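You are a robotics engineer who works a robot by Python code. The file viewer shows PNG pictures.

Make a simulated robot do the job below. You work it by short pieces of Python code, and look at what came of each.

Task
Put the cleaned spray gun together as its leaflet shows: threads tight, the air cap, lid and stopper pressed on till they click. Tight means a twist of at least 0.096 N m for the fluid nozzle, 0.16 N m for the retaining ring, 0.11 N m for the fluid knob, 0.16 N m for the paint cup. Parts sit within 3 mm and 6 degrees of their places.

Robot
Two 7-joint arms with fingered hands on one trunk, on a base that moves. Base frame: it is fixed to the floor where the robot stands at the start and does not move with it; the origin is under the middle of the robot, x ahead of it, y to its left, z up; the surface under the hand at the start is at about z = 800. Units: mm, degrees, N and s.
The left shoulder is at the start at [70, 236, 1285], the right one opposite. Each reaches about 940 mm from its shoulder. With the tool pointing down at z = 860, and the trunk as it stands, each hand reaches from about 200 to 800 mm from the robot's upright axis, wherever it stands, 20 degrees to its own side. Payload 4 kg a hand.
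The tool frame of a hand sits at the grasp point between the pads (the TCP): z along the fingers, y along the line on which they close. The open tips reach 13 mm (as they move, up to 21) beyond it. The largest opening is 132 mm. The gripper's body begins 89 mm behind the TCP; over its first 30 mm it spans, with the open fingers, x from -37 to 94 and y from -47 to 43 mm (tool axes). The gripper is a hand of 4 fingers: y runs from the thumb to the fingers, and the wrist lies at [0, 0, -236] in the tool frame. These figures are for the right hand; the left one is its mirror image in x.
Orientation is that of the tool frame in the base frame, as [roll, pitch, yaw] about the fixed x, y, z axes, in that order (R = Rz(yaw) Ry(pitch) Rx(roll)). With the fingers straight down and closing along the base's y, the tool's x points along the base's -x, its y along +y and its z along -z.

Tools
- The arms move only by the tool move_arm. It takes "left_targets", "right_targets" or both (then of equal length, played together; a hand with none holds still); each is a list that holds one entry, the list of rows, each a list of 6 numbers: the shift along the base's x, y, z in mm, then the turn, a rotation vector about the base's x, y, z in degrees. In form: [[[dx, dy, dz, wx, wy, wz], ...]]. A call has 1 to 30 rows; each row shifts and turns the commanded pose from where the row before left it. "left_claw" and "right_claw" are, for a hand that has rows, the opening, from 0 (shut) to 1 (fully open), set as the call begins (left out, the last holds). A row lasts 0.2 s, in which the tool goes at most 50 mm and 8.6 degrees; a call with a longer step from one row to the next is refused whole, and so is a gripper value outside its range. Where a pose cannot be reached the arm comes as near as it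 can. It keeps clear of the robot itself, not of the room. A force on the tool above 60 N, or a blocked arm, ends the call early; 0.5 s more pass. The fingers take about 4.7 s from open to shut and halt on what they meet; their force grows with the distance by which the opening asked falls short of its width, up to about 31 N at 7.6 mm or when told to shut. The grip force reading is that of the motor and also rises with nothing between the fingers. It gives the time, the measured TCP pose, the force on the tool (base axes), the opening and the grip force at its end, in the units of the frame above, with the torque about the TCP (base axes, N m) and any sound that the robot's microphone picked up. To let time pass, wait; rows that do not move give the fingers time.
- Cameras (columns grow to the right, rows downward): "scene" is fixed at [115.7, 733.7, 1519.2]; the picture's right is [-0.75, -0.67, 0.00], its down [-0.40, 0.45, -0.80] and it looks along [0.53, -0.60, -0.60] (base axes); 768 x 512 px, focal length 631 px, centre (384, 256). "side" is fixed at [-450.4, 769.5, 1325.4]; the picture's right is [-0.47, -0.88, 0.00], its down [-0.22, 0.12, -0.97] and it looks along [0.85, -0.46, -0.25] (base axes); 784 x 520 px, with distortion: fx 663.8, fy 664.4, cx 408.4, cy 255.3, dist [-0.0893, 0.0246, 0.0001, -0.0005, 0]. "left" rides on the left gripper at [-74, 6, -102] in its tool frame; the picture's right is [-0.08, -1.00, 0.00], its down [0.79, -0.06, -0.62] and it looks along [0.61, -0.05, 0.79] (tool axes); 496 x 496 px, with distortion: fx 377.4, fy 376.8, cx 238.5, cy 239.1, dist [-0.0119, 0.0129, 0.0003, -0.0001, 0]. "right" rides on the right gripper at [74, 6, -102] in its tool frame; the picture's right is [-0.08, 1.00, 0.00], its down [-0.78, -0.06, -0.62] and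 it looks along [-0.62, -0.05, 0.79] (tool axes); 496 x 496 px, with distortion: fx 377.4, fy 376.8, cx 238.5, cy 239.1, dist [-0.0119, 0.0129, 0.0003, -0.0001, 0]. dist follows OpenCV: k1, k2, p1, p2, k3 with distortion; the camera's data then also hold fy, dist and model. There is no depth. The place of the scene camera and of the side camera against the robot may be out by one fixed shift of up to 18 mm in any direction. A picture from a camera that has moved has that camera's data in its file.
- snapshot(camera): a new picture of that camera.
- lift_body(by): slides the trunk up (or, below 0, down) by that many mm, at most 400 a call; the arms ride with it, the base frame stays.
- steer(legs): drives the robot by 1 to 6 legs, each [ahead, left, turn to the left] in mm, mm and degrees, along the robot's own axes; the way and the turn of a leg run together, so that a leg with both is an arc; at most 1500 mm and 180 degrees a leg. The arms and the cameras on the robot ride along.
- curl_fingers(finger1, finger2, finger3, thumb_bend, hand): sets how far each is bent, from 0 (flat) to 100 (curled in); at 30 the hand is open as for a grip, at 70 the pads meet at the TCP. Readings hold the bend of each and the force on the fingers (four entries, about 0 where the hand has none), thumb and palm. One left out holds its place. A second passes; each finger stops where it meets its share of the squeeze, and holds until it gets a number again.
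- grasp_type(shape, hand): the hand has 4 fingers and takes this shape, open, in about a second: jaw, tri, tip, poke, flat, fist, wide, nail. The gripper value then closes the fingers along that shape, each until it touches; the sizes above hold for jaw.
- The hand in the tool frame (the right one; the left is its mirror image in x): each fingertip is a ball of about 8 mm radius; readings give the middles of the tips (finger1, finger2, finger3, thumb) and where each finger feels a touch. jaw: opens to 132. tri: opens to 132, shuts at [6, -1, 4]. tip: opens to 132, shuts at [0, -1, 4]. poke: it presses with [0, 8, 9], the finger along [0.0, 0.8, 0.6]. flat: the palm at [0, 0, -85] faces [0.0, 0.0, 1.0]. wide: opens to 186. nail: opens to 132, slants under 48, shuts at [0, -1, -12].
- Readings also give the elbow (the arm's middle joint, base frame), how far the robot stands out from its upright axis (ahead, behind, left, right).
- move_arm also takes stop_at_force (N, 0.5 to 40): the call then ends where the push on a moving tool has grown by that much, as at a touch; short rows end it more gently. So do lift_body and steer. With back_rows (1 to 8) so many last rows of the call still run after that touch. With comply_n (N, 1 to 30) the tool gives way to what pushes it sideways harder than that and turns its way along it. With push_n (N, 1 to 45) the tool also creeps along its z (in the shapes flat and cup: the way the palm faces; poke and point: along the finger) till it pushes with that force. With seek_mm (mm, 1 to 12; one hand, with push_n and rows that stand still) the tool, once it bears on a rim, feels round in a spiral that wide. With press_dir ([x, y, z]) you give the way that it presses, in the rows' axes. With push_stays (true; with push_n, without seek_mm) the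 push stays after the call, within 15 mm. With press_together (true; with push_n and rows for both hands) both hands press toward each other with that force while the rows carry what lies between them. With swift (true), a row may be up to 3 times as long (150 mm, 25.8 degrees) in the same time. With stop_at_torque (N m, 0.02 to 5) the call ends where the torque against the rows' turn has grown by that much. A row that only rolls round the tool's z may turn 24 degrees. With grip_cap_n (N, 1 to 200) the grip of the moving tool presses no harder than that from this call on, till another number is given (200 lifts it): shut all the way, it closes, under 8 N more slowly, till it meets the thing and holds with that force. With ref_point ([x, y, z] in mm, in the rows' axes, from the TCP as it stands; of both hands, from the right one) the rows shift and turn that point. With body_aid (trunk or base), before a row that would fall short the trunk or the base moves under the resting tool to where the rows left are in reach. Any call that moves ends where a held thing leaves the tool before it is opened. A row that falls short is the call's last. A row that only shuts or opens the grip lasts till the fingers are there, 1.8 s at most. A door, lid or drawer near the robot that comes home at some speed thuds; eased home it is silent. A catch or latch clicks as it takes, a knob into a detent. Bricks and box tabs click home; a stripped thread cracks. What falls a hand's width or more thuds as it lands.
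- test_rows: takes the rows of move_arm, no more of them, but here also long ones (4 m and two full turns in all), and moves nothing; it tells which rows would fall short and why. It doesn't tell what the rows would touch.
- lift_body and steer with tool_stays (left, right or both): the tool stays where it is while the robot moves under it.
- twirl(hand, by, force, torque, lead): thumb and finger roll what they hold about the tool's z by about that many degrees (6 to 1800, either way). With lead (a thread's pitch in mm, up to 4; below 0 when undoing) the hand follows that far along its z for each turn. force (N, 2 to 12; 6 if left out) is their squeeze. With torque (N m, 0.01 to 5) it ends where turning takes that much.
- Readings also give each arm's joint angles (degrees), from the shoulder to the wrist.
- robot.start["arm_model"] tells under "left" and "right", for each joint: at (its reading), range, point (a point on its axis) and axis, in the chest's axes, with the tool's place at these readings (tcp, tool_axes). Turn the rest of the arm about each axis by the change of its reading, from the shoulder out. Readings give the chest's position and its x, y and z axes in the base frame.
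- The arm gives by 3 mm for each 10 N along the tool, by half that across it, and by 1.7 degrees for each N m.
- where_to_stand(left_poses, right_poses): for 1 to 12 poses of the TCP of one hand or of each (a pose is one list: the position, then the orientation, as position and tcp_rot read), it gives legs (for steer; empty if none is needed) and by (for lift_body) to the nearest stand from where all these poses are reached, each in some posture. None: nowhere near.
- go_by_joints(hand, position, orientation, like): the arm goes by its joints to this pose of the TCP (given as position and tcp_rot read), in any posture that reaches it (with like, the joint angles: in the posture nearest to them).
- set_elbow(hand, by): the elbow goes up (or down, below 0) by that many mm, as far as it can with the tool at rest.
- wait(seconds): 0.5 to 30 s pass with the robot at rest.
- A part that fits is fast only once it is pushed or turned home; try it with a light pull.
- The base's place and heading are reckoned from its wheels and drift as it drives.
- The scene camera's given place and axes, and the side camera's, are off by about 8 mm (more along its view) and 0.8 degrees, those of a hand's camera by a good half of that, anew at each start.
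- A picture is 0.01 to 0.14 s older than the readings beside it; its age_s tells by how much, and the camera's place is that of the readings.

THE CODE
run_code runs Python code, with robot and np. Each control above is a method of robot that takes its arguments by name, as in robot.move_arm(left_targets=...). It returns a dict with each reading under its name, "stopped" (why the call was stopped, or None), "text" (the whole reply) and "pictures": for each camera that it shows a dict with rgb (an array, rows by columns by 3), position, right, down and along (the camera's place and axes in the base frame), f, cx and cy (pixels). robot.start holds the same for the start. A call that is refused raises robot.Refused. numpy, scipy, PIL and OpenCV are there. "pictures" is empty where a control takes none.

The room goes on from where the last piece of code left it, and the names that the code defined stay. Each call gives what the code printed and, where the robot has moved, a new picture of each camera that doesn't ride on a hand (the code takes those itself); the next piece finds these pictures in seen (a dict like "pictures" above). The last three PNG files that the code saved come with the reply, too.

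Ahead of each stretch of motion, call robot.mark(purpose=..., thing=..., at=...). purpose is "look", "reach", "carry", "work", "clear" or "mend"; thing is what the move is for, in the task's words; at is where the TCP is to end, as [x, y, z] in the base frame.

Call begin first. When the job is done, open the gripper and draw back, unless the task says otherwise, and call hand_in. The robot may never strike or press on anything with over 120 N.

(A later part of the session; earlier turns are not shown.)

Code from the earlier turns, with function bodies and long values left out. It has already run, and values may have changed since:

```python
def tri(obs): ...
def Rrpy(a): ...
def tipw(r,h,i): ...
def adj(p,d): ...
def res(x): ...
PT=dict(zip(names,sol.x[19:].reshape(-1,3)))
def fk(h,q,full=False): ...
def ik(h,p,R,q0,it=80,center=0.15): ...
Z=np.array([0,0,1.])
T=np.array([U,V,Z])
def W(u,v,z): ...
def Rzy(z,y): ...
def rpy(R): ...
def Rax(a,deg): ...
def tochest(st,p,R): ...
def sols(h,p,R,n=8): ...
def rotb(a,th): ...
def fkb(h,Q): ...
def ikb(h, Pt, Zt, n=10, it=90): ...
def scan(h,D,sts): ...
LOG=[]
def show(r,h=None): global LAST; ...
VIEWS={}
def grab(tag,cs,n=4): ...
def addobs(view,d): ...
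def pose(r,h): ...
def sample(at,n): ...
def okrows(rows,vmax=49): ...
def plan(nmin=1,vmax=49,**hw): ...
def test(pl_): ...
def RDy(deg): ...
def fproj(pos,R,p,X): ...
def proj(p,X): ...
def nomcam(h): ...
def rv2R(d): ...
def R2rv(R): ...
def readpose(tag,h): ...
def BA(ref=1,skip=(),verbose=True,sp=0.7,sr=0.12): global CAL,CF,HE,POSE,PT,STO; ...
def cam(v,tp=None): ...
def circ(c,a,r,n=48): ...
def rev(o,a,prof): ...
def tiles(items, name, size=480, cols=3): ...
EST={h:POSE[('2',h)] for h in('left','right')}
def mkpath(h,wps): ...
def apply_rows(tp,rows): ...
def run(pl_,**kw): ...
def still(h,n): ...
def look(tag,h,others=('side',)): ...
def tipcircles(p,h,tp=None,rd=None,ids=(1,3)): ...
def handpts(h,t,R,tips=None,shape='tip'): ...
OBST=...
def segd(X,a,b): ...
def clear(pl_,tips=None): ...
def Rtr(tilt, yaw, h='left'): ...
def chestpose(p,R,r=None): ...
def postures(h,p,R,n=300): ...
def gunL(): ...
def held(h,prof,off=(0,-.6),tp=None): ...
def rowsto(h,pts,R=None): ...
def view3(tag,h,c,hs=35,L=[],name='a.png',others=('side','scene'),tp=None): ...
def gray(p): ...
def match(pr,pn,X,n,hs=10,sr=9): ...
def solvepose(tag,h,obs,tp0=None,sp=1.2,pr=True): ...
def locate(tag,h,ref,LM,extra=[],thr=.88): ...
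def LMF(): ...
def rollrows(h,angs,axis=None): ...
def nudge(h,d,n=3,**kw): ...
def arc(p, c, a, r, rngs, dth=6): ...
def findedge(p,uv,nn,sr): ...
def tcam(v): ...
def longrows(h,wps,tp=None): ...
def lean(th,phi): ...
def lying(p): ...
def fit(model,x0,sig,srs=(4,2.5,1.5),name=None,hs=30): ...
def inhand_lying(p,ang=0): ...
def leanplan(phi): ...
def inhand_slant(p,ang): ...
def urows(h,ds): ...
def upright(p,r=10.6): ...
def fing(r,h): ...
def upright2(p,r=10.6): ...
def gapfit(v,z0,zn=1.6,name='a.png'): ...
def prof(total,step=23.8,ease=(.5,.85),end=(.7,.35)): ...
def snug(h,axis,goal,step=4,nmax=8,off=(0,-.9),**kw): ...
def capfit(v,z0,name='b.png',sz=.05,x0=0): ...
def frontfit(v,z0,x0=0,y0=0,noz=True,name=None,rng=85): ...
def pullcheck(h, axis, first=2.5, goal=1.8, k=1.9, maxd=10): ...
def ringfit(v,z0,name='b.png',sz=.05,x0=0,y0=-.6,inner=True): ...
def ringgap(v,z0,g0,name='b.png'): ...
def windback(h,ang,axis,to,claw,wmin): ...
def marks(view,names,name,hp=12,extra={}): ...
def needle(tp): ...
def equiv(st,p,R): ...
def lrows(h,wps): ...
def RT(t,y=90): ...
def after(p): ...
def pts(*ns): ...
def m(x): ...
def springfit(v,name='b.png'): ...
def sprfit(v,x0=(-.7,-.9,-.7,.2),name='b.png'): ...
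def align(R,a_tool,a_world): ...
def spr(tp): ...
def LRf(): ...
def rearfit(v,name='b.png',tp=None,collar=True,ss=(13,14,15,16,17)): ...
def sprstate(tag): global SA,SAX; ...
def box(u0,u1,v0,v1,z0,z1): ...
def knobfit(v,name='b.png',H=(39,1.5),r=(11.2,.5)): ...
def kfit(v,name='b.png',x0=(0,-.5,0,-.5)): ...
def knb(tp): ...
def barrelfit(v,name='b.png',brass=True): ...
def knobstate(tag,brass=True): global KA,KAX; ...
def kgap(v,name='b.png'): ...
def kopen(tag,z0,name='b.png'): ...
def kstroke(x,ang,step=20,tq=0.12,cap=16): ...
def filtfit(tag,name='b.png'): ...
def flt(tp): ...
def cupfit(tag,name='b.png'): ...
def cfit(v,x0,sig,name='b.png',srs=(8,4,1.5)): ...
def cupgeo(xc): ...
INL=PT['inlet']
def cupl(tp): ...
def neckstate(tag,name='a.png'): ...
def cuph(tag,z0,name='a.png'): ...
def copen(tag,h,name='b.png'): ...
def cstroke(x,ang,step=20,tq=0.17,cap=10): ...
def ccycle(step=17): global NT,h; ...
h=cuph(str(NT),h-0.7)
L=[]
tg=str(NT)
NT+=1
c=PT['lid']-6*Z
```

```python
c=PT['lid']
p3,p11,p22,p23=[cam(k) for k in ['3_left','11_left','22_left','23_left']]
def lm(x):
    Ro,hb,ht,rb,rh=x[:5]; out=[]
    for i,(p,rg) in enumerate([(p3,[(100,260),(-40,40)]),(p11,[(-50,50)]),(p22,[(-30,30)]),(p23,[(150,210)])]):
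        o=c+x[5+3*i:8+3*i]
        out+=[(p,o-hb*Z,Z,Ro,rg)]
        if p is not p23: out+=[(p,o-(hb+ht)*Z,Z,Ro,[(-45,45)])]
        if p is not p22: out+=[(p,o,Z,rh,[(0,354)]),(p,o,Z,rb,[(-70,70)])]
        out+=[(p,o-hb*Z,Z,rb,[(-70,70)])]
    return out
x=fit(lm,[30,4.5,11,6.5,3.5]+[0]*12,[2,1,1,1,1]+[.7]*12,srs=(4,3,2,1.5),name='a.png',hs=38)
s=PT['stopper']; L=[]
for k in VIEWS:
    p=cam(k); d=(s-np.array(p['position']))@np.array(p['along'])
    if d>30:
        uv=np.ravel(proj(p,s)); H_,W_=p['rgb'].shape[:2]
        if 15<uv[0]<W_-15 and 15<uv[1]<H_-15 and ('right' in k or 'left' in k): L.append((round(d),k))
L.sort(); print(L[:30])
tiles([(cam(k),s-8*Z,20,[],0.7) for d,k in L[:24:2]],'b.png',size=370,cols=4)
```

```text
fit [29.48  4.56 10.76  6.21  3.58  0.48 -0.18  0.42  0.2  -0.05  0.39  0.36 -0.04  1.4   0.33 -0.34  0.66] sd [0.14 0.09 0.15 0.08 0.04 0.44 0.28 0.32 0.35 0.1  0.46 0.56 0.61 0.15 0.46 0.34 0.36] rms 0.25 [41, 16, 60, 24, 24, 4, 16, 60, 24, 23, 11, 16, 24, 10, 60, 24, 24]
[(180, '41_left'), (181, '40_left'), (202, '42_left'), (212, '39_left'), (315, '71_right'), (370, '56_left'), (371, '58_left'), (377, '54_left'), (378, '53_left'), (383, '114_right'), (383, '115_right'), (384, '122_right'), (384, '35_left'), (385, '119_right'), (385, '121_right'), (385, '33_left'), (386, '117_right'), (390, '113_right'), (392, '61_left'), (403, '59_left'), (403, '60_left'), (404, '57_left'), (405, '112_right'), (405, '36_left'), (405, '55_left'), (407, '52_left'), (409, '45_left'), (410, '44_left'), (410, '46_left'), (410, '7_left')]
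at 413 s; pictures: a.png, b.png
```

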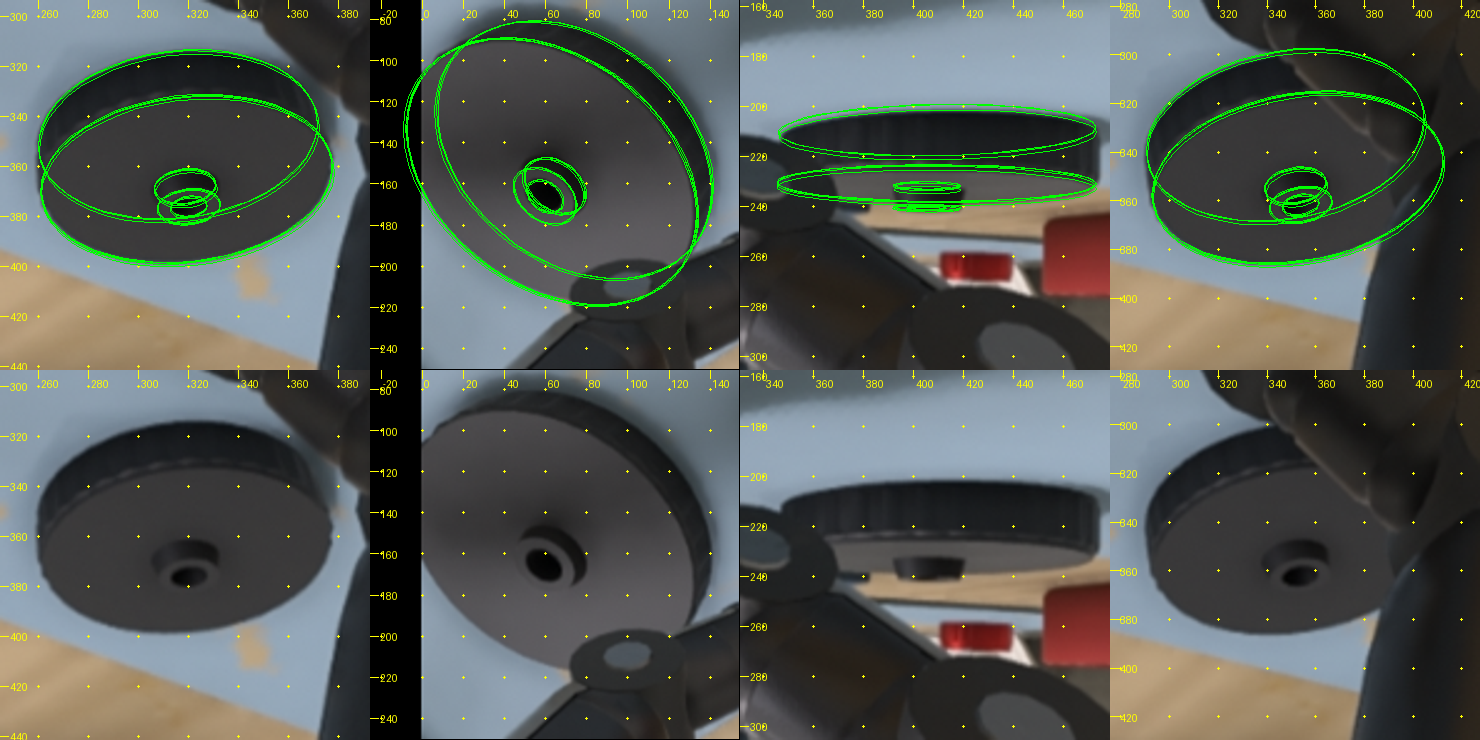

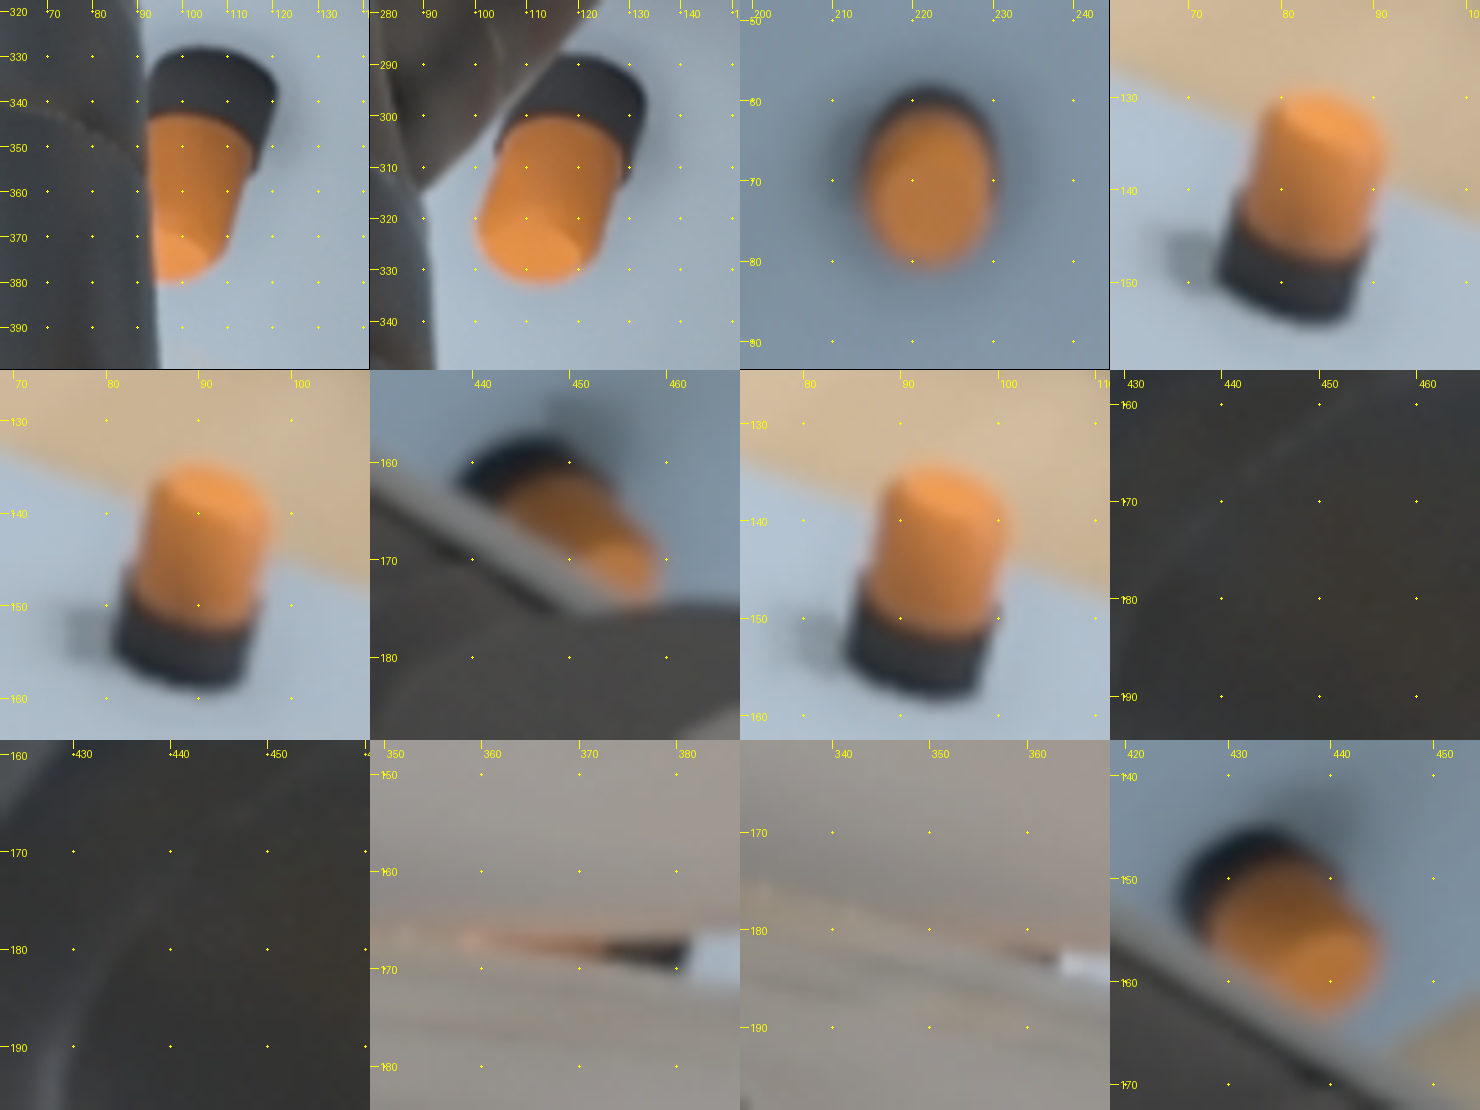

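```python
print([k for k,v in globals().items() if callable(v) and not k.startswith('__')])
print({k:v for k,v in LAST.items() if k not in('pictures','text')})
print(robot.start['arm_model']['right'])
for r_ in LOG[-8:]: print(r_['t'],r_['right_gripper_width'],r_['right_fingertips'])
```

```text
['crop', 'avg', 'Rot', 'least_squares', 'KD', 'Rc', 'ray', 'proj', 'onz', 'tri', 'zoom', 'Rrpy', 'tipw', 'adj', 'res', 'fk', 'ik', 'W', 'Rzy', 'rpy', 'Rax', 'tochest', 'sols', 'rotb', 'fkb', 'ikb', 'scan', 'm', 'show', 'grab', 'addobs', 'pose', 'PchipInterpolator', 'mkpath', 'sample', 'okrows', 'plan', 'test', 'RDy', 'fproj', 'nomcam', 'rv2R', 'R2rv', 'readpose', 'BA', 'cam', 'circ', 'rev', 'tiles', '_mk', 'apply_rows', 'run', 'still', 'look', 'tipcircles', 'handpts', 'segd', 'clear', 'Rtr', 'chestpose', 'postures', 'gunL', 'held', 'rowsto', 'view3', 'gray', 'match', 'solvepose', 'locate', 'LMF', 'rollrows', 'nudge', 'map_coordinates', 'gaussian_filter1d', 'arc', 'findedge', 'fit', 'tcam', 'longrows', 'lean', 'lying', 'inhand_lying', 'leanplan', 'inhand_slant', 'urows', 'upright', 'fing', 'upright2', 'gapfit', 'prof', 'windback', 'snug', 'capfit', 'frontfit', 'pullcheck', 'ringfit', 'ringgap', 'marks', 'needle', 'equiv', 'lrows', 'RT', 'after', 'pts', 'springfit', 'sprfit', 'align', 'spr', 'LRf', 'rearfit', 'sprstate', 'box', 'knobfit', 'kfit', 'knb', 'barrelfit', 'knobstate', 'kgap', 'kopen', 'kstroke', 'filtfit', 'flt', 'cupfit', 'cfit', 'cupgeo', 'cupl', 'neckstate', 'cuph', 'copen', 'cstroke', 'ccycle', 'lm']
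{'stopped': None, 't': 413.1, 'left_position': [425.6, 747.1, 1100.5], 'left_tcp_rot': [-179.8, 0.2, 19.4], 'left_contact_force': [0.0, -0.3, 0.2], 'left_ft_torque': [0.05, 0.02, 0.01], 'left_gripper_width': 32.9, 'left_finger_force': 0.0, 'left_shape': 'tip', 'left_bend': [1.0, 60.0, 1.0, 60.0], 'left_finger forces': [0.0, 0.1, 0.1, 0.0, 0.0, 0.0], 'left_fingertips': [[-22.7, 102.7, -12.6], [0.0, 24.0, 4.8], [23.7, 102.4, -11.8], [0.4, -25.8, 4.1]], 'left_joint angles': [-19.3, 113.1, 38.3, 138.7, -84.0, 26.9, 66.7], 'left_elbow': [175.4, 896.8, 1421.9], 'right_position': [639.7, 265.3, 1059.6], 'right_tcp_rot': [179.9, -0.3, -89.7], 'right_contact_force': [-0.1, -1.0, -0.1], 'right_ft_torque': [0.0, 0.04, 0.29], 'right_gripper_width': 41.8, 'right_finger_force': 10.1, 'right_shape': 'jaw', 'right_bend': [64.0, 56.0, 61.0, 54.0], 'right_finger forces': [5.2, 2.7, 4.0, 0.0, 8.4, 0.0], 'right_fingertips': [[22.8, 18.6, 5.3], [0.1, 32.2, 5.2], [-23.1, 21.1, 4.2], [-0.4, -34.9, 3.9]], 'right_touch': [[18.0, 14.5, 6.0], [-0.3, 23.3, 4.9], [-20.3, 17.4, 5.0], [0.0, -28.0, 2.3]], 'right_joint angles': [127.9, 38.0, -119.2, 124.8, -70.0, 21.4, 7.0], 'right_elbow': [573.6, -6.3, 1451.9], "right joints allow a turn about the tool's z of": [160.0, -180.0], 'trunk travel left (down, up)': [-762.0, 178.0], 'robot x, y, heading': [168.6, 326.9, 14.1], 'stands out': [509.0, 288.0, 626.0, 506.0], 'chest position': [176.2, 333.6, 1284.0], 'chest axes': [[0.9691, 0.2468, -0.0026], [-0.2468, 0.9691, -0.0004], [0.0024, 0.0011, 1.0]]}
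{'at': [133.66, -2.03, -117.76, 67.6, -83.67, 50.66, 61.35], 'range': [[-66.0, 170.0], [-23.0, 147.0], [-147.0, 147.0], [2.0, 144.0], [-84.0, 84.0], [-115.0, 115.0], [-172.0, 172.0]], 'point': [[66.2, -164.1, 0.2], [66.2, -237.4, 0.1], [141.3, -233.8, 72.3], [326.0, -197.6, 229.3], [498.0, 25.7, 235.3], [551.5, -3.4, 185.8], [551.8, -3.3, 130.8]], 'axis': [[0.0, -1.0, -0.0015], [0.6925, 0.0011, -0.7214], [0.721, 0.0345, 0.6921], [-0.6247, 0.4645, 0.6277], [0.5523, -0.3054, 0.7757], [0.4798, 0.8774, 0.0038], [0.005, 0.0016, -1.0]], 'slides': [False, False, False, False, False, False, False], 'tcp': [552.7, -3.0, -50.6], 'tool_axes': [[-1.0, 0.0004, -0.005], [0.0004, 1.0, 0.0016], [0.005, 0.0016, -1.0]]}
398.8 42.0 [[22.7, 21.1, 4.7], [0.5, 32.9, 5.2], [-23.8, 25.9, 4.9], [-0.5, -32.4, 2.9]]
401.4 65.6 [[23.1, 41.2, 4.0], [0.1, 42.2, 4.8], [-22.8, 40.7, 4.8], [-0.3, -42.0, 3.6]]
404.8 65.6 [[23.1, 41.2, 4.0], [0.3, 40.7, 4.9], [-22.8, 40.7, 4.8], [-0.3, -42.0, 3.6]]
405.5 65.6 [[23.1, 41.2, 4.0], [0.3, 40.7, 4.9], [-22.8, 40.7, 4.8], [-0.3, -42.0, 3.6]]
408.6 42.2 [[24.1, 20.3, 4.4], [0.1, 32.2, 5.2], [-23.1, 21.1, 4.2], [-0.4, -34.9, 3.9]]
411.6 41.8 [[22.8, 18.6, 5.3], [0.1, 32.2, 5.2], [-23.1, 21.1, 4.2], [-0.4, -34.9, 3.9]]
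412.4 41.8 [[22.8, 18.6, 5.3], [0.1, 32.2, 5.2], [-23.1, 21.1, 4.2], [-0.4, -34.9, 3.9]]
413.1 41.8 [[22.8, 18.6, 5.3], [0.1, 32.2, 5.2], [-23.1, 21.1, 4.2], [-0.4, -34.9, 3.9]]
at 413 s; pictures: none, as the robot has not moved
```

```python
print(T@np.array(LAST['right_elbow']),T@np.array(LAST['left_elbow']),T@np.array(LAST['chest position']))
print(LAST['left_fingertips'])
```

```text
[ 563.42 -107.78 1451.9 ] [ 331.44  851.57 1421.9 ] [ 232.49  297.13 1284.  ]
[[-22.7, 102.7, -12.6], [0.0, 24.0, 4.8], [23.7, 102.4, -11.8], [0.4, -25.8, 4.1]]
at 413 s; pictures: none, as the robot has not moved
```

```python
CUPTOP=INL+(h+86.7)*Z; print(T@CUPTOP)
OBST['cup']=(INL+25*Z,CUPTOP-12*Z,30)
OBST.pop('filter',None)
def armpts(hh,q):
    A=np.array(LAST['chest axes']).T; return fk(hh,q,True)[2]@A.T+LAST['chest position']
def follow(hh,pl,center=0.0):
    q=np.array(LAST[hh+'_joint angles']); tp=EST[hh]; out=[]
    for w in pl[hh+'_targets'][0]:
        tp=apply_rows(tp,[w]); q,e,m=ik(hh,*chestpose(*tp),q,16,center=center); P=armpts(hh,q)
        X=np.r_[np.linspace(P[3],P[5],20),np.linspace(P[4],P[5],5),np.linspace(P[5],P[6],5)]
        out.append(np.r_[q,e,T@P[3],segd(X,INL,CUPTOP).min()-27])
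    return np.array(out)
for hh,yaw in [('right',0),('right',200),('left',0),('left',90)]:
    o=postures(hh,W(676.6,278.6,818),RDy(yaw),60)
    print(hh,yaw,len(o))
    for r_ in o[::max(1,len(o)//6)]:
        P=armpts(hh,r_[:7]); X=np.r_[np.linspace(P[3],P[5],20)]
        print('  ',r_.round(),round(segd(X,INL,CUPTOP).min()-27))
o=postures('left',CUPTOP+8*Z,RDy(90),60); print(o[::8].round())
print(T@EST['left'][1],T@EST['left'][0])
```

```text
[ 678.7   149.91 1072.14]
right 0 18
   [   4.  -10.  -17.  105.  -21. -114.  -48.  367.  140.  947.] 91
   [  15.    6.  -43.  104.   36. -115.  -78.  427.   58.  954.] 71
   [  70.   19.  -91.   97.  -84.  -20.   81.  638.    3. 1166.] 10
   [  70.   19.  -91.   97.  -84.  -20.   81.  638.    3. 1166.] 10
   [  70.   19.  -91.   97.  -84.  -20.   81.  638.    3. 1166.] 10
   [  70.   19.  -91.   97.  -84.  -20.   81.  638.    3. 1166.] 10
right 200 14
   [   7.   -4.  -26.  105.   -1. -113.  101.  381.  106.  944.] 86
   [  70.   19.  -91.   97.  -84.  -20. -119.  638.    3. 1166.] 10
   [  70.   19.  -91.   97.  -84.  -20. -119.  638.    3. 1166.] 10
   [  70.   19.  -91.   97.  -84.  -20. -119.  638.    3. 1166.] 10
   [  80.   18. -106.   99.  -73.  -12. -115.  654.   12. 1218.] 26
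   [ 102.    5. -137.  103.  -43.    3. -102.  660.   82. 1335.] 69
   [ 106.    1. -142.  104.  -36.    5.  -98.  655.  104. 1355.] 76
left 0 11
   [   9.  -19.  -19.   92.  -41. -113.  147.  372.  416.  969.] 102
   [  13.   -9.  -37.   95.    2. -110.  122.  387.  469.  958.] 102
   [  16.   -6.  -43.   94.   17. -111.  113.  400.  484.  960.] 102
   [  70.    4.  -92.   83.  -84.  -19. -105.  610.  549. 1167.] 102
   [  85.    1. -112.   88.  -68.   -4.  -97.  628.  534. 1241.] 102
   [  86.   -0. -114.   88.  -66.   -3.  -96.  629.  531. 1249.] 102
   [  94.   -4. -124.   90.  -55.    4.  -90.  630.  509. 1290.] 102
   [  95.   -5. -126.   90.  -53.    5.  -89.  629.  504. 1297.] 102
   [ 102.  -10. -136.   92.  -42.   10.  -82.  622.  475. 1332.] 102
   [ 105.  -14. -141.   93.  -35.   12.  -78.  616.  457. 1348.] 102
   [ 107.  -16. -143.   93.  -32.   13.  -76.  612.  446. 1356.] 102
left 90 15
   [   9.  -21.  -18.   92.  -44. -114. -120.  372.  410.  971.] 102
   [   9.  -23.  -14.   91.  -52. -115. -116.  373.  398.  977.] 102
   [  10.  -16.  -24.   94.  -29. -112. -130.  373.  432.  964.] 102
   [  21.   -3.  -53.   92.   42. -113. -172.  429.  502.  970.] 102
   [  70.    4.  -92.   83.  -84.  -19.  -15.  610.  549. 1167.] 102
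   [  70.    4.  -92.   83.  -84.  -19.  -15.  610.  549. 1167.] 102
   [  73.    3.  -96.   84.  -81.  -16.  -14.  615.  548. 1181.] 102
   [  94.   -4. -124.   90.  -56.    4.   -0.  630.  510. 1288.] 102
[[ 112.  -17.  -96.   73.  -84.   24.   -3.  591.  424. 1403.]
 [ 139.  -23. -126.   85.  -32.   48.   25.  512.  393. 1505.]]
[[ 0.99  0.16 -0.  ]
 [ 0.16 -0.99 -0.  ]
 [-0.    0.   -1.  ]] [ 550.89  663.43 1098.6 ]
at 413 s; pictures: none, as the robot has not moved
```

```python
def tl(hh,wps):
    tp=EST[hh]; rows=[]
    for p,R in wps:
        rows.append(list(map(float,np.r_[p-tp[0],R2rv(R@tp[1].T)]))); tp=(p,R)
    print(robot.test_rows(**{hh+'_targets':[rows]})['text'])
R9=RDy(90)
tl('left',[(W(676,300,880),R9),(W(676.6,278.6,817),R9),(W(676,290,900),R9),(W(676,280,1110),R9),(W(679,150,1110),R9),(W(679,150,1075),R9),(W(679,140,1075),R9),(W(679,125,1075),R9),(W(679,110,1075),R9),(W(679,90,1075),R9),(W(679,60,1075),R9)])
for dz in (-100,0,100,170):
  for dv in (0,50,100):
    q,e,m=ik('left',*chestpose(W(679,150+dv,1080-dz),R9),[120,-18,-110,80,-60,35,10],150,center=.1); print(dz,dv,q.round(),round(e,1),m.round())
```

```text
left hand would fall short: row 1, 2, 3, 4, 5, 6, 7, 8, 9, 10, 11 (row 1: joint 1, 2 at its end (1 is at the shoulder); short by 204.0 mm and 45.0 degrees; no clear posture reaches the last pose from here; it does with the base -141.0 mm ahead and -141.0 to the left; with body_aid the robot looks for a place from which the rows are in reach)
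left fingertips at the last pose, as now bent (base frame): [[552.0, 181.0, 1089.0], [634.0, 172.0, 1071.0], [561.0, 136.0, 1088.0], [683.0, 181.0, 1072.0]]
-100 0 [ 138.  -19. -112.   75.  -63.   53.    4.] 0.0 [ 32.   4.  35.  69.  21.  62. 168.]
-100 50 [ 137.  -10. -110.   85.  -64.   49.    4.] 0.0 [ 33.  13.  37.  59.  20.  66. 168.]
-100 100 [ 137.   -2. -110.   93.  -65.   46.    3.] 0.0 [ 33.  21.  37.  51.  19.  69. 169.]
0 0 [ 124.  -18. -110.   79.  -64.   37.    6.] 0.0 [ 46.   5.  37.  65.  20.  78. 166.]
0 50 [ 124.  -10. -110.   89.  -64.   34.    7.] 0.0 [ 46.  13.  37.  55.  20.  81. 165.]
0 100 [ 124.   -2. -110.   97.  -64.   31.    6.] 0.0 [ 46.  21.  37.  47.  20.  84. 166.]
100 0 [ 109.  -19. -111.   78.  -67.   23.    4.] 0.0 [ 61.   4.  36.  66.  17.  92. 168.]
100 50 [ 110.  -11. -111.   88.  -66.   20.    6.] 0.0 [ 60.  12.  36.  56.  18.  95. 166.]
100 100 [ 110.   -3. -112.   96.  -65.   18.    5.] 0.0 [ 60.  20.  35.  48.  19.  97. 167.]
170 0 [  97.  -20. -111.   73.  -69.   13.   -0.] 0.0 [ 73.   3.  36.  71.  15. 102. 172.]
170 50 [  99.  -12. -112.   84.  -68.   11.    2.] 0.0 [ 71.  11.  35.  60.  16. 104. 170.]
170 100 [ 100.   -4. -113.   92.  -66.    9.    2.] 0.0 [ 70.  19.  34.  52.  18. 106. 170.]
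at 413 s; pictures: scene, side
```

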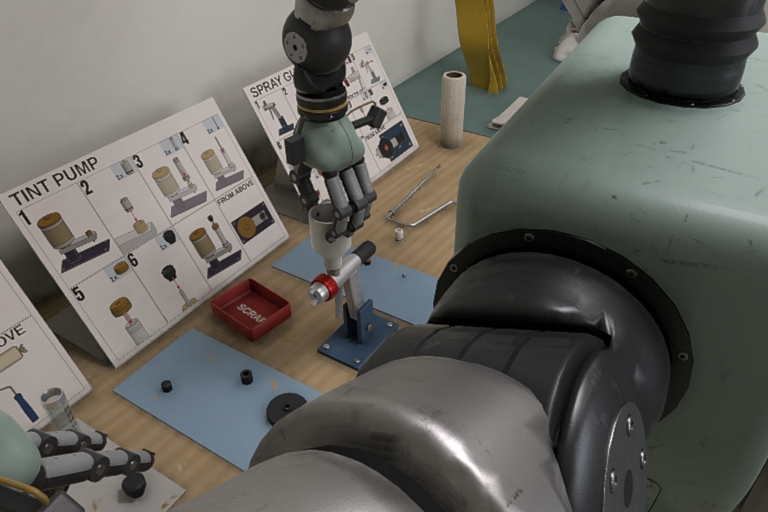

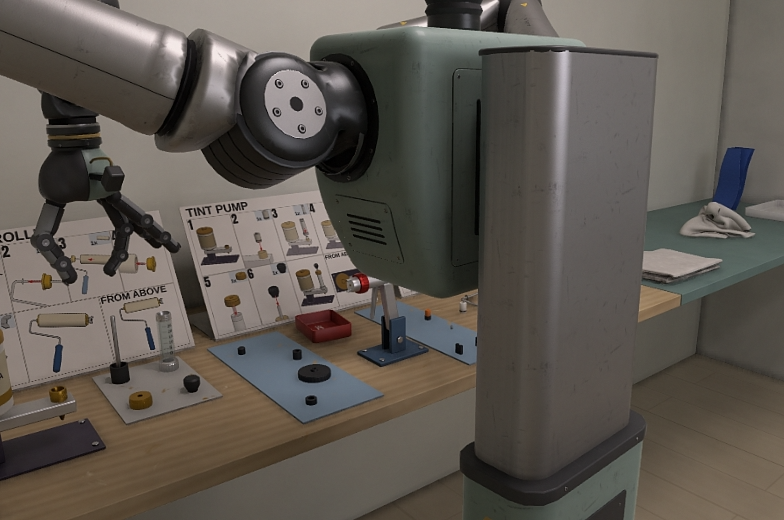

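```python
def armpts_r(hh,rd):
    A=np.array(rd['chest axes']).T; return fk(hh,rd[hh+'_joint angles'],True)[2]@A.T+rd['chest position']
ks=[k for k in VIEWS if k.endswith('side') or k.endswith('scene')]
for k in ks:
    rd=VIEWS[k]['rd']; n=int(k.split('_')[0]) if k.split('_')[0].isdigit() else -1
    if n>=100: print(k,(T@np.array(rd['right_position'])).round(),rd['right_joint angles'],(T@np.array(rd['right_elbow'])).round())
print(ks[:12])
print((armpts_r('right',LAST)@T.T).round())
```

```text
100_scene [679.  62. 960.] [8.1, 68.5, -31.8, 90.0, -42.8, 65.5, 110.8] [ 383. -247. 1148.]
101_side [766. 264. 859.] [89.8, 17.0, -110.6, 87.1, -68.9, 0.9, 70.4] [ 660.   17. 1272.]
101_scene [766. 264. 859.] [89.8, 17.0, -110.6, 87.1, -68.9, 0.9, 70.4] [ 660.   17. 1272.]
102_side [771. 263. 835.] [87.4, 15.7, -111.8, 84.0, -67.4, -0.5, 68.9] [ 661.   25. 1258.]
103_side [768. 264. 834.] [87.4, 15.7, -111.7, 84.5, -67.5, -0.7, 69.3] [ 661.   25. 1258.]
104_side [768. 263. 878.] [91.1, 17.3, -108.9, 88.3, -71.5, 1.3, 71.2] [ 663.   16. 1283.]
104_scene [768. 263. 878.] [91.1, 17.3, -108.9, 88.3, -71.5, 1.3, 71.2] [ 663.   16. 1283.]
105_side [ 679.  150. 1032.] [121.1, 41.9, -116.7, 124.3, -69.5, 17.1, 80.5] [ 573. -125. 1411.]
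105_scene [ 679.  150. 1032.] [121.1, 41.9, -116.7, 124.3, -69.5, 17.1, 80.5] [ 573. -125. 1411.]
106_scene [ 680.  149. 1010.] [118.3, 42.1, -117.7, 124.0, -68.4, 13.9, 79.8] [ 581. -128. 1403.]
108_scene [ 679.  149. 1009.] [118.2, 42.1, -117.7, 124.2, -68.4, 13.8, 79.9] [ 581. -129. 1400.]
109_side [856. 339. 921.] [101.4, -5.3, -128.2, 58.5, -60.6, 29.6, -48.2] [ 652.  144. 1331.]
109_scene [856. 339. 921.] [101.4, -5.3, -128.2, 58.5, -60.6, 29.6, -48.2] [ 652.  144. 1331.]
110_side [857. 338. 881.] [95.6, -5.6, -126.7, 54.7, -60.9, 25.2, -50.8] [ 655.  151. 1296.]
110_scene [857. 338. 881.] [95.6, -5.6, -126.7, 54.7, -60.9, 25.2, -50.8] [ 655.  151. 1296.]
111_side [857. 339. 880.] [95.6, -5.5, -126.7, 54.9, -60.9, 25.1, -50.8] [ 653.  150. 1298.]
111_scene [857. 339. 880.] [95.6, -5.5, -126.7, 54.9, -60.9, 25.1, -50.8] [ 653.  150. 1298.]
112_side [ 681.  147. 1095.] [139.6, 34.8, -128.1, 124.1, -62.5, 29.0, -148.9] [ 537.  -99. 1499.]
112_scene [ 681.  147. 1095.] [139.6, 34.8, -128.1, 124.1, -62.5, 29.0, -148.9] [ 537.  -99. 1499.]
113_scene [ 681.  146. 1077.] [137.3, 34.7, -128.8, 124.6, -61.5, 26.1, -148.3] [ 543.  -96. 1490.]
114_scene [ 681.  150. 1065.] [135.7, 34.5, -129.0, 125.0, -60.9, 24.2, -147.7] [ 551.  -92. 1485.]
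115_scene [ 681.  150. 1064.] [135.6, 34.4, -129.0, 124.8, -60.9, 24.3, -147.8] [ 551.  -94. 1484.]
116_scene [ 679.  150. 1064.] [113.9, 41.7, -101.0, 122.9, -84.5, 17.5, 157.0] [ 589. -124. 1393.]
117_scene [ 681.  150. 1062.] [134.2, 34.7, -127.8, 124.6, -62.1, 23.3, -150.2] [ 554.  -95. 1478.]
118_scene [ 680.  152. 1060.] [113.2, 41.3, -100.8, 122.7, -84.7, 17.1, 154.9] [ 592. -122. 1391.]
120_scene [ 677.  152. 1060.] [113.0, 41.1, -100.5, 123.0, -84.9, 17.2, 155.3] [ 591. -122. 1390.]
123_scene [ 677.  148. 1060.] [122.0, 40.0, -111.5, 124.1, -76.6, 19.8, 1.1] [ 576. -118. 1422.]
124_scene [ 677.  148. 1060.] [127.9, 38.0, -119.2, 124.8, -70.0, 21.4, 7.0] [ 563. -108. 1452.]
124_side [ 677.  148. 1060.] [127.9, 38.0, -119.2, 124.8, -70.0, 21.4, 7.0] [ 563. -108. 1452.]
['0_scene', '0_side', '1_scene', '1_side', '2_scene', '2_side', '3_side', '3_scene', '4_side', '5_side', '6_side', '6_scene']
[[ 310.  138. 1284.]
 [ 315.   65. 1284.]
 [ 385.    6. 1334.]
 [ 567. -110. 1450.]
 [ 645.  150. 1372.]
 [ 674.  148. 1299.]
 [ 674.  148. 1244.]]
at 413 s; pictures: none, as the robot has not moved
```

```python
its=[]
for k,hh in [('0_scene','left'),('0_side','left'),('102_side','right'),('101_scene','right'),('110_scene','right'),('124_side','left')]:
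    p=cam(k); rd=VIEWS[k]['rd']; P=armpts_r(hh,rd)
    its.append((p,P[4],300,[P[2:]]+[circ(x_,x_-p['position'],45) for x_ in P[3:6]],0.7))
tiles(its,'a.png',size=500,cols=3)
```

```text
at 413 s; pictures: a.png
```

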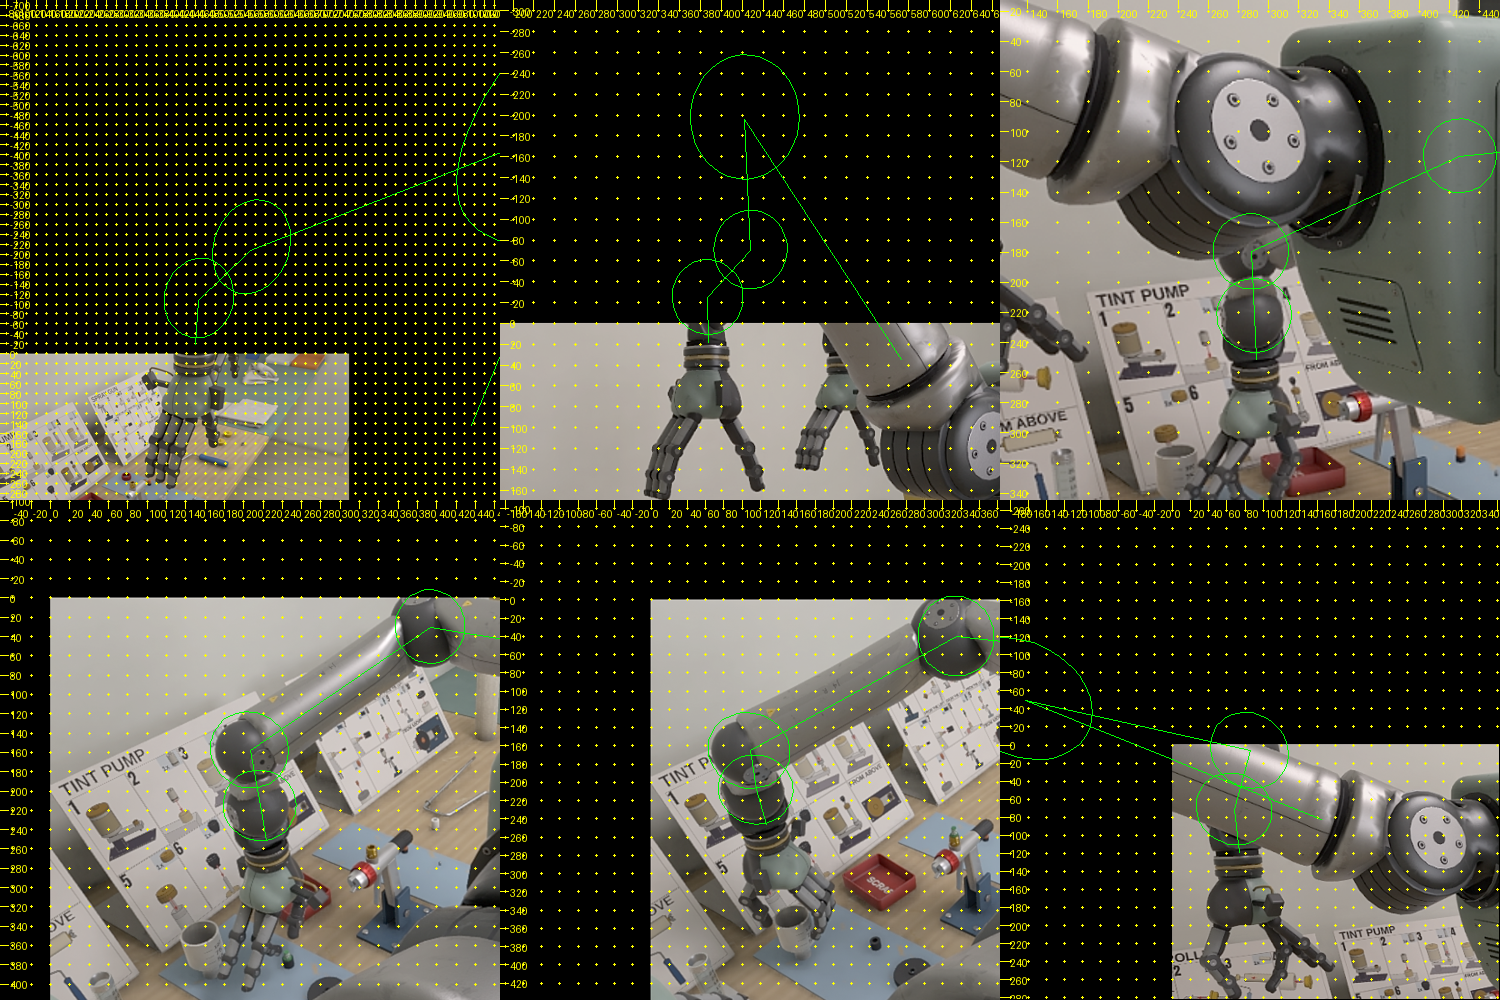

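```python
def armclear(hh,q):
    P=armpts(hh,q); X=np.r_[np.linspace(P[3],P[4],30),np.linspace(P[4],P[5],6),np.linspace(P[5],P[6],5)]
    return segd(X,INL,CUPTOP).min()-27-42
o=postures('right',W(676.6,278.6,817),RDy(0),120)
for r_ in o[::2]:
    if r_[0]>50: print(r_.round(),round(armclear('right',r_[:7])),(T@armpts('right',r_[:7])[4]).round())
def follow(hh,pl,center=0.0):
    q=np.array(LAST[hh+'_joint angles']); tp=EST[hh]; out=[]
    for w in pl[hh+'_targets'][0]:
        tp=apply_rows(tp,[w]); q,e,m=ik(hh,*chestpose(*tp),q,16,center=center); P=armpts(hh,q)
        out.append(np.r_[q,e,T@P[3],armclear(hh,q)])
    return np.array(out)
jt=[[23,47,5],[0,47,5],[-23,47,5],[0,-49,4]]
for yaw in (0,-20,180,200):
    Rl=RDy(yaw); R0=EST['right'][1]; rv=R2rv(Rl@R0.T)
    pl=plan(right=[(W(677,149,1102),R0),(W(677,215,1112),rv2R(rv*.3)@R0),(W(677,290,1060),rv2R(rv*.65)@R0),(W(677,300,960),Rl),(W(677,280,850),Rl)])
    print(yaw); test(pl); clear(pl,jt); print(follow('right',pl)[-3:].round())
```

```text
[  70.   19.  -91.   96.  -84.  -20.   80.  637.    3. 1165.] 3 [ 703.  274. 1127.]
[  70.   19.  -91.   96.  -84.  -20.   80.  637.    3. 1165.] 3 [ 703.  274. 1127.]
[  70.   19.  -91.   96.  -84.  -20.   80.  637.    3. 1165.] 3 [ 703.  274. 1127.]
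[  70.   19.  -91.   96.  -84.  -20.   80.  637.    3. 1165.] 3 [ 703.  274. 1127.]
[  70.   19.  -91.   96.  -84.  -20.   80.  637.    3. 1165.] 3 [ 703.  274. 1127.]
[  70.   19.  -91.   96.  -84.  -20.   80.  637.    3. 1165.] 3 [ 703.  274. 1127.]
[  70.   19.  -92.   97.  -84.  -20.   81.  638.    3. 1167.] 4 [ 703.  274. 1127.]
[  71.   19.  -93.   97.  -83.  -19.   81.  640.    3. 1172.] 6 [ 702.  275. 1128.]
[  73.   19.  -96.   97.  -81.  -18.   82.  643.    4. 1181.] 10 [ 700.  275. 1128.]
[  77.   19. -101.   98.  -76.  -14.   83.  649.    8. 1201.] 19 [ 696.  276. 1129.]
[  77.   18. -102.   98.  -76.  -14.   83.  650.    8. 1204.] 20 [ 696.  276. 1130.]
[  94.   12. -124.  101.  -56.   -3.   92.  664.   45. 1288.] 52 [ 680.  279. 1132.]
[ 105.    2. -141.  103.  -38.    4.  101.  656.   99. 1349.] 59 [ 671.  277. 1132.]
0
rows 15 every row is in reach
right fingertips at the last pose, as now bent (base frame): [[592.0, 412.0, 845.0], [612.0, 427.0, 845.0], [636.0, 422.0, 846.0], [623.0, 362.0, 848.0]]
right clearance {'lid': (27, 14), 'nozzle': (15, 12), 'cup': (9, 0), 'table': (33, 14)}
[[ 101.   13. -118.  107.  -63.    4.   96.    0.  659.   38. 1337.   73.]
 [  98.   13. -120.  105.  -61.    0.   94.    0.  662.   37. 1316.   65.]
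 [  96.   13. -121.  104.  -60.   -1.   93.    0.  662.   37. 1306.   61.]]
-20
rows 17 every row is in reach
right fingertips at the last pose, as now bent (base frame): [[598.0, 419.0, 846.0], [623.0, 427.0, 846.0], [644.0, 414.0, 846.0], [611.0, 362.0, 848.0]]
right clearance {'lid': (27, 16), 'nozzle': (22, 16), 'cup': (9, 0), 'table': (33, 16)}
[[ 100.   14. -116.  107.  -65.    3.  116.    0.  659.   35. 1333.   73.]
 [  97.   14. -119.  105.  -62.   -0.  114.    0.  662.   34. 1311.   65.]
 [  95.   14. -120.  104.  -61.   -1.  113.    0.  662.   34. 1301.   61.]]
180
rows 17 every row is in reach
right fingertips at the last pose, as now bent (base frame): [[643.0, 382.0, 845.0], [622.0, 366.0, 845.0], [598.0, 371.0, 846.0], [612.0, 431.0, 848.0]]
right clearance {'lid': (25, 16), 'nozzle': (15, 14), 'cup': (9, 0), 'table': (33, 16)}
[[ 111.    7. -130.  109.  -49.    9.  -78.    0.  647.   70. 1391.   73.]
 [ 107.    7. -133.  107.  -47.    6.  -80.    0.  654.   72. 1367.   65.]
 [ 106.    6. -134.  106.  -46.    5.  -81.    0.  657.   73. 1356.   61.]]
200
rows 20 every row is in reach
right fingertips at the last pose, as now bent (base frame): [[647.0, 391.0, 845.0], [633.0, 369.0, 845.0], [608.0, 366.0, 845.0], [600.0, 427.0, 847.0]]
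right clearance {'barrel': (44, 17), 'lid': (25, 19), 'nozzle': (11, 17), 'cup': (9, 0), 'table': (33, 19)}
[[ 112.    6. -132.  109.  -47.   10.  -98.    0.  645.   75. 1397.   72.]
 [ 108.    6. -134.  107.  -45.    6.  -99.    0.  652.   77. 1373.   64.]
 [ 107.    5. -135.  106.  -44.    5. -100.    0.  655.   78. 1362.   61.]]
at 413 s; pictures: scene, side
```

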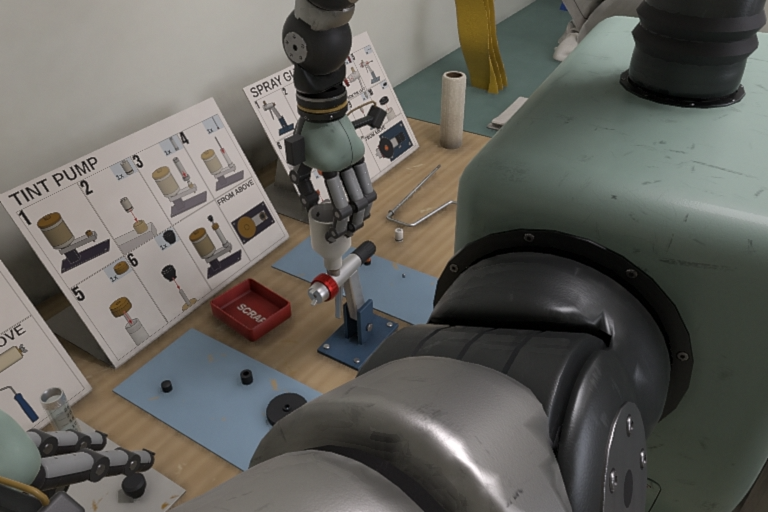

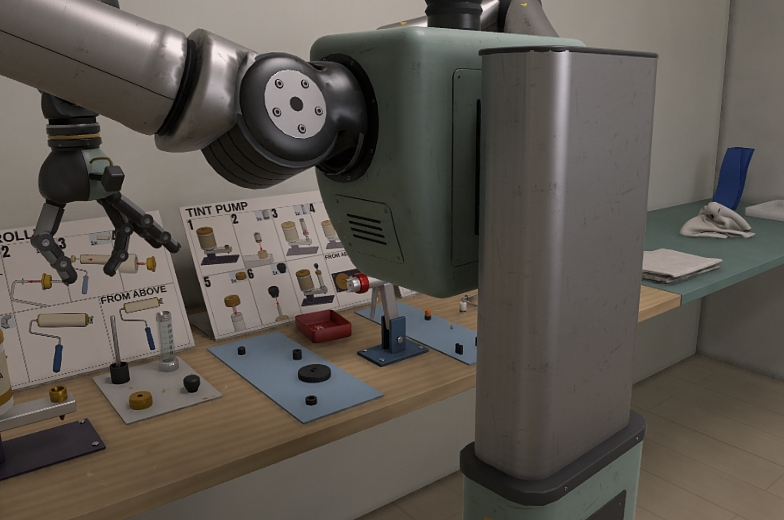

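```python
robot.mark(purpose='clear',thing='paint cup',at=list(map(float,W(677,149,1102))))
r=run(still('right',3),right_claw=0.6); fing(r,'right')
assert r['right_gripper_width']>64
Rl=RDy(-20); R0=EST['right'][1]; rv=R2rv(Rl@R0.T)
pl=plan(nmin=20,right=[(W(677,149,1104),R0),(W(677,220,1114),rv2R(rv*.3)@R0),(W(677,294,1060),rv2R(rv*.65)@R0),(W(677,303,960),Rl),(W(677.5,280,842),Rl)])
tx=robot.test_rows(**pl)['text']; assert tx.startswith('every'),tx
clear(pl,jt)
robot.mark(purpose='reach',thing='lid',at=list(map(float,W(677,280,818))))
r=run(pl); fing(r,'right'); print(T@np.array(r['right_elbow']),armclear('right',r['right_joint angles']))
look(str(NT),'right',('scene','side')); tg=str(NT); NT+=1
LIDP=[(0,3.6),(0,6.2),(-4.5,6.2),(-4.5,29.6),(-15.2,29.6)]
view3(tg,'right',PT['lid'],65,rev(PT['lid'],Z,LIDP))
```

```text
t=415.1 right uvz=[ 675.91  148.66 1061.  ] rpy=[180.0, -0.4, -90.2] F(uvz)=[-0.19  0.64  0.1 ] M(uvz)=[0.008, -0.012, 0.0] w=79.8 gf=0.1 q=[127.8, 37.9, -119.1, 124.8, -70.0, 21.4, 7.6]
   stopped: None {'left_mean force': [-0.12, 0.04, 0.24], 'right_mean force': [-0.2, -0.7, -0.19], "right joints allow a turn about the tool's z of": [160.0, -180.0]}
   reading-prediction [-0.66  0.83  1.4 ] [-0.12 -0.08 -0.5 ]
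   tips [[22.8, 48.5, 5.5], [-0.1, 48.1, 4.8], [-22.6, 47.6, 5.0], [0.7, -51.1, 3.6]] [46.0, 46.0, 46.0, 46.0] [0.1, 0.1, 0.1, 0.1, 0.0, 0.0]
right clearance {'lid': (21, 19), 'nozzle': (22, 19), 'cup': (9, 0), 'table': (25, 19)}
t=420.2 right uvz=[676.65 280.41 842.  ] rpy=[-179.9, 0.2, 169.9] F(uvz)=[-0.32  0.46 -0.2 ] M(uvz)=[-0.031, -0.005, 0.0] w=79.8 gf=0.1 q=[94.9, 13.7, -120.6, 104.2, -60.5, -2.6, 113.0]
   stopped: None {"right joints allow a turn about the tool's z of": [60.0, -290.0]}
   reading-prediction [-0.85  0.41  0.  ] [-0.16 -0.15 -0.3 ]
   tips [[22.8, 48.5, 5.5], [-0.1, 48.1, 4.8], [-22.6, 47.6, 5.0], [0.7, -51.1, 3.6]] [46.0, 46.0, 46.0, 46.0] [0.0, 0.0, 0.0, 0.0, 0.0, 0.1]
[ 665.    35.5 1301.2] 60.37073378112552
   look 125 read [677.11 279.08 841.93] est [677.2  280.14 842.  ]
at 420 s; pictures: scene, side, a.png
```

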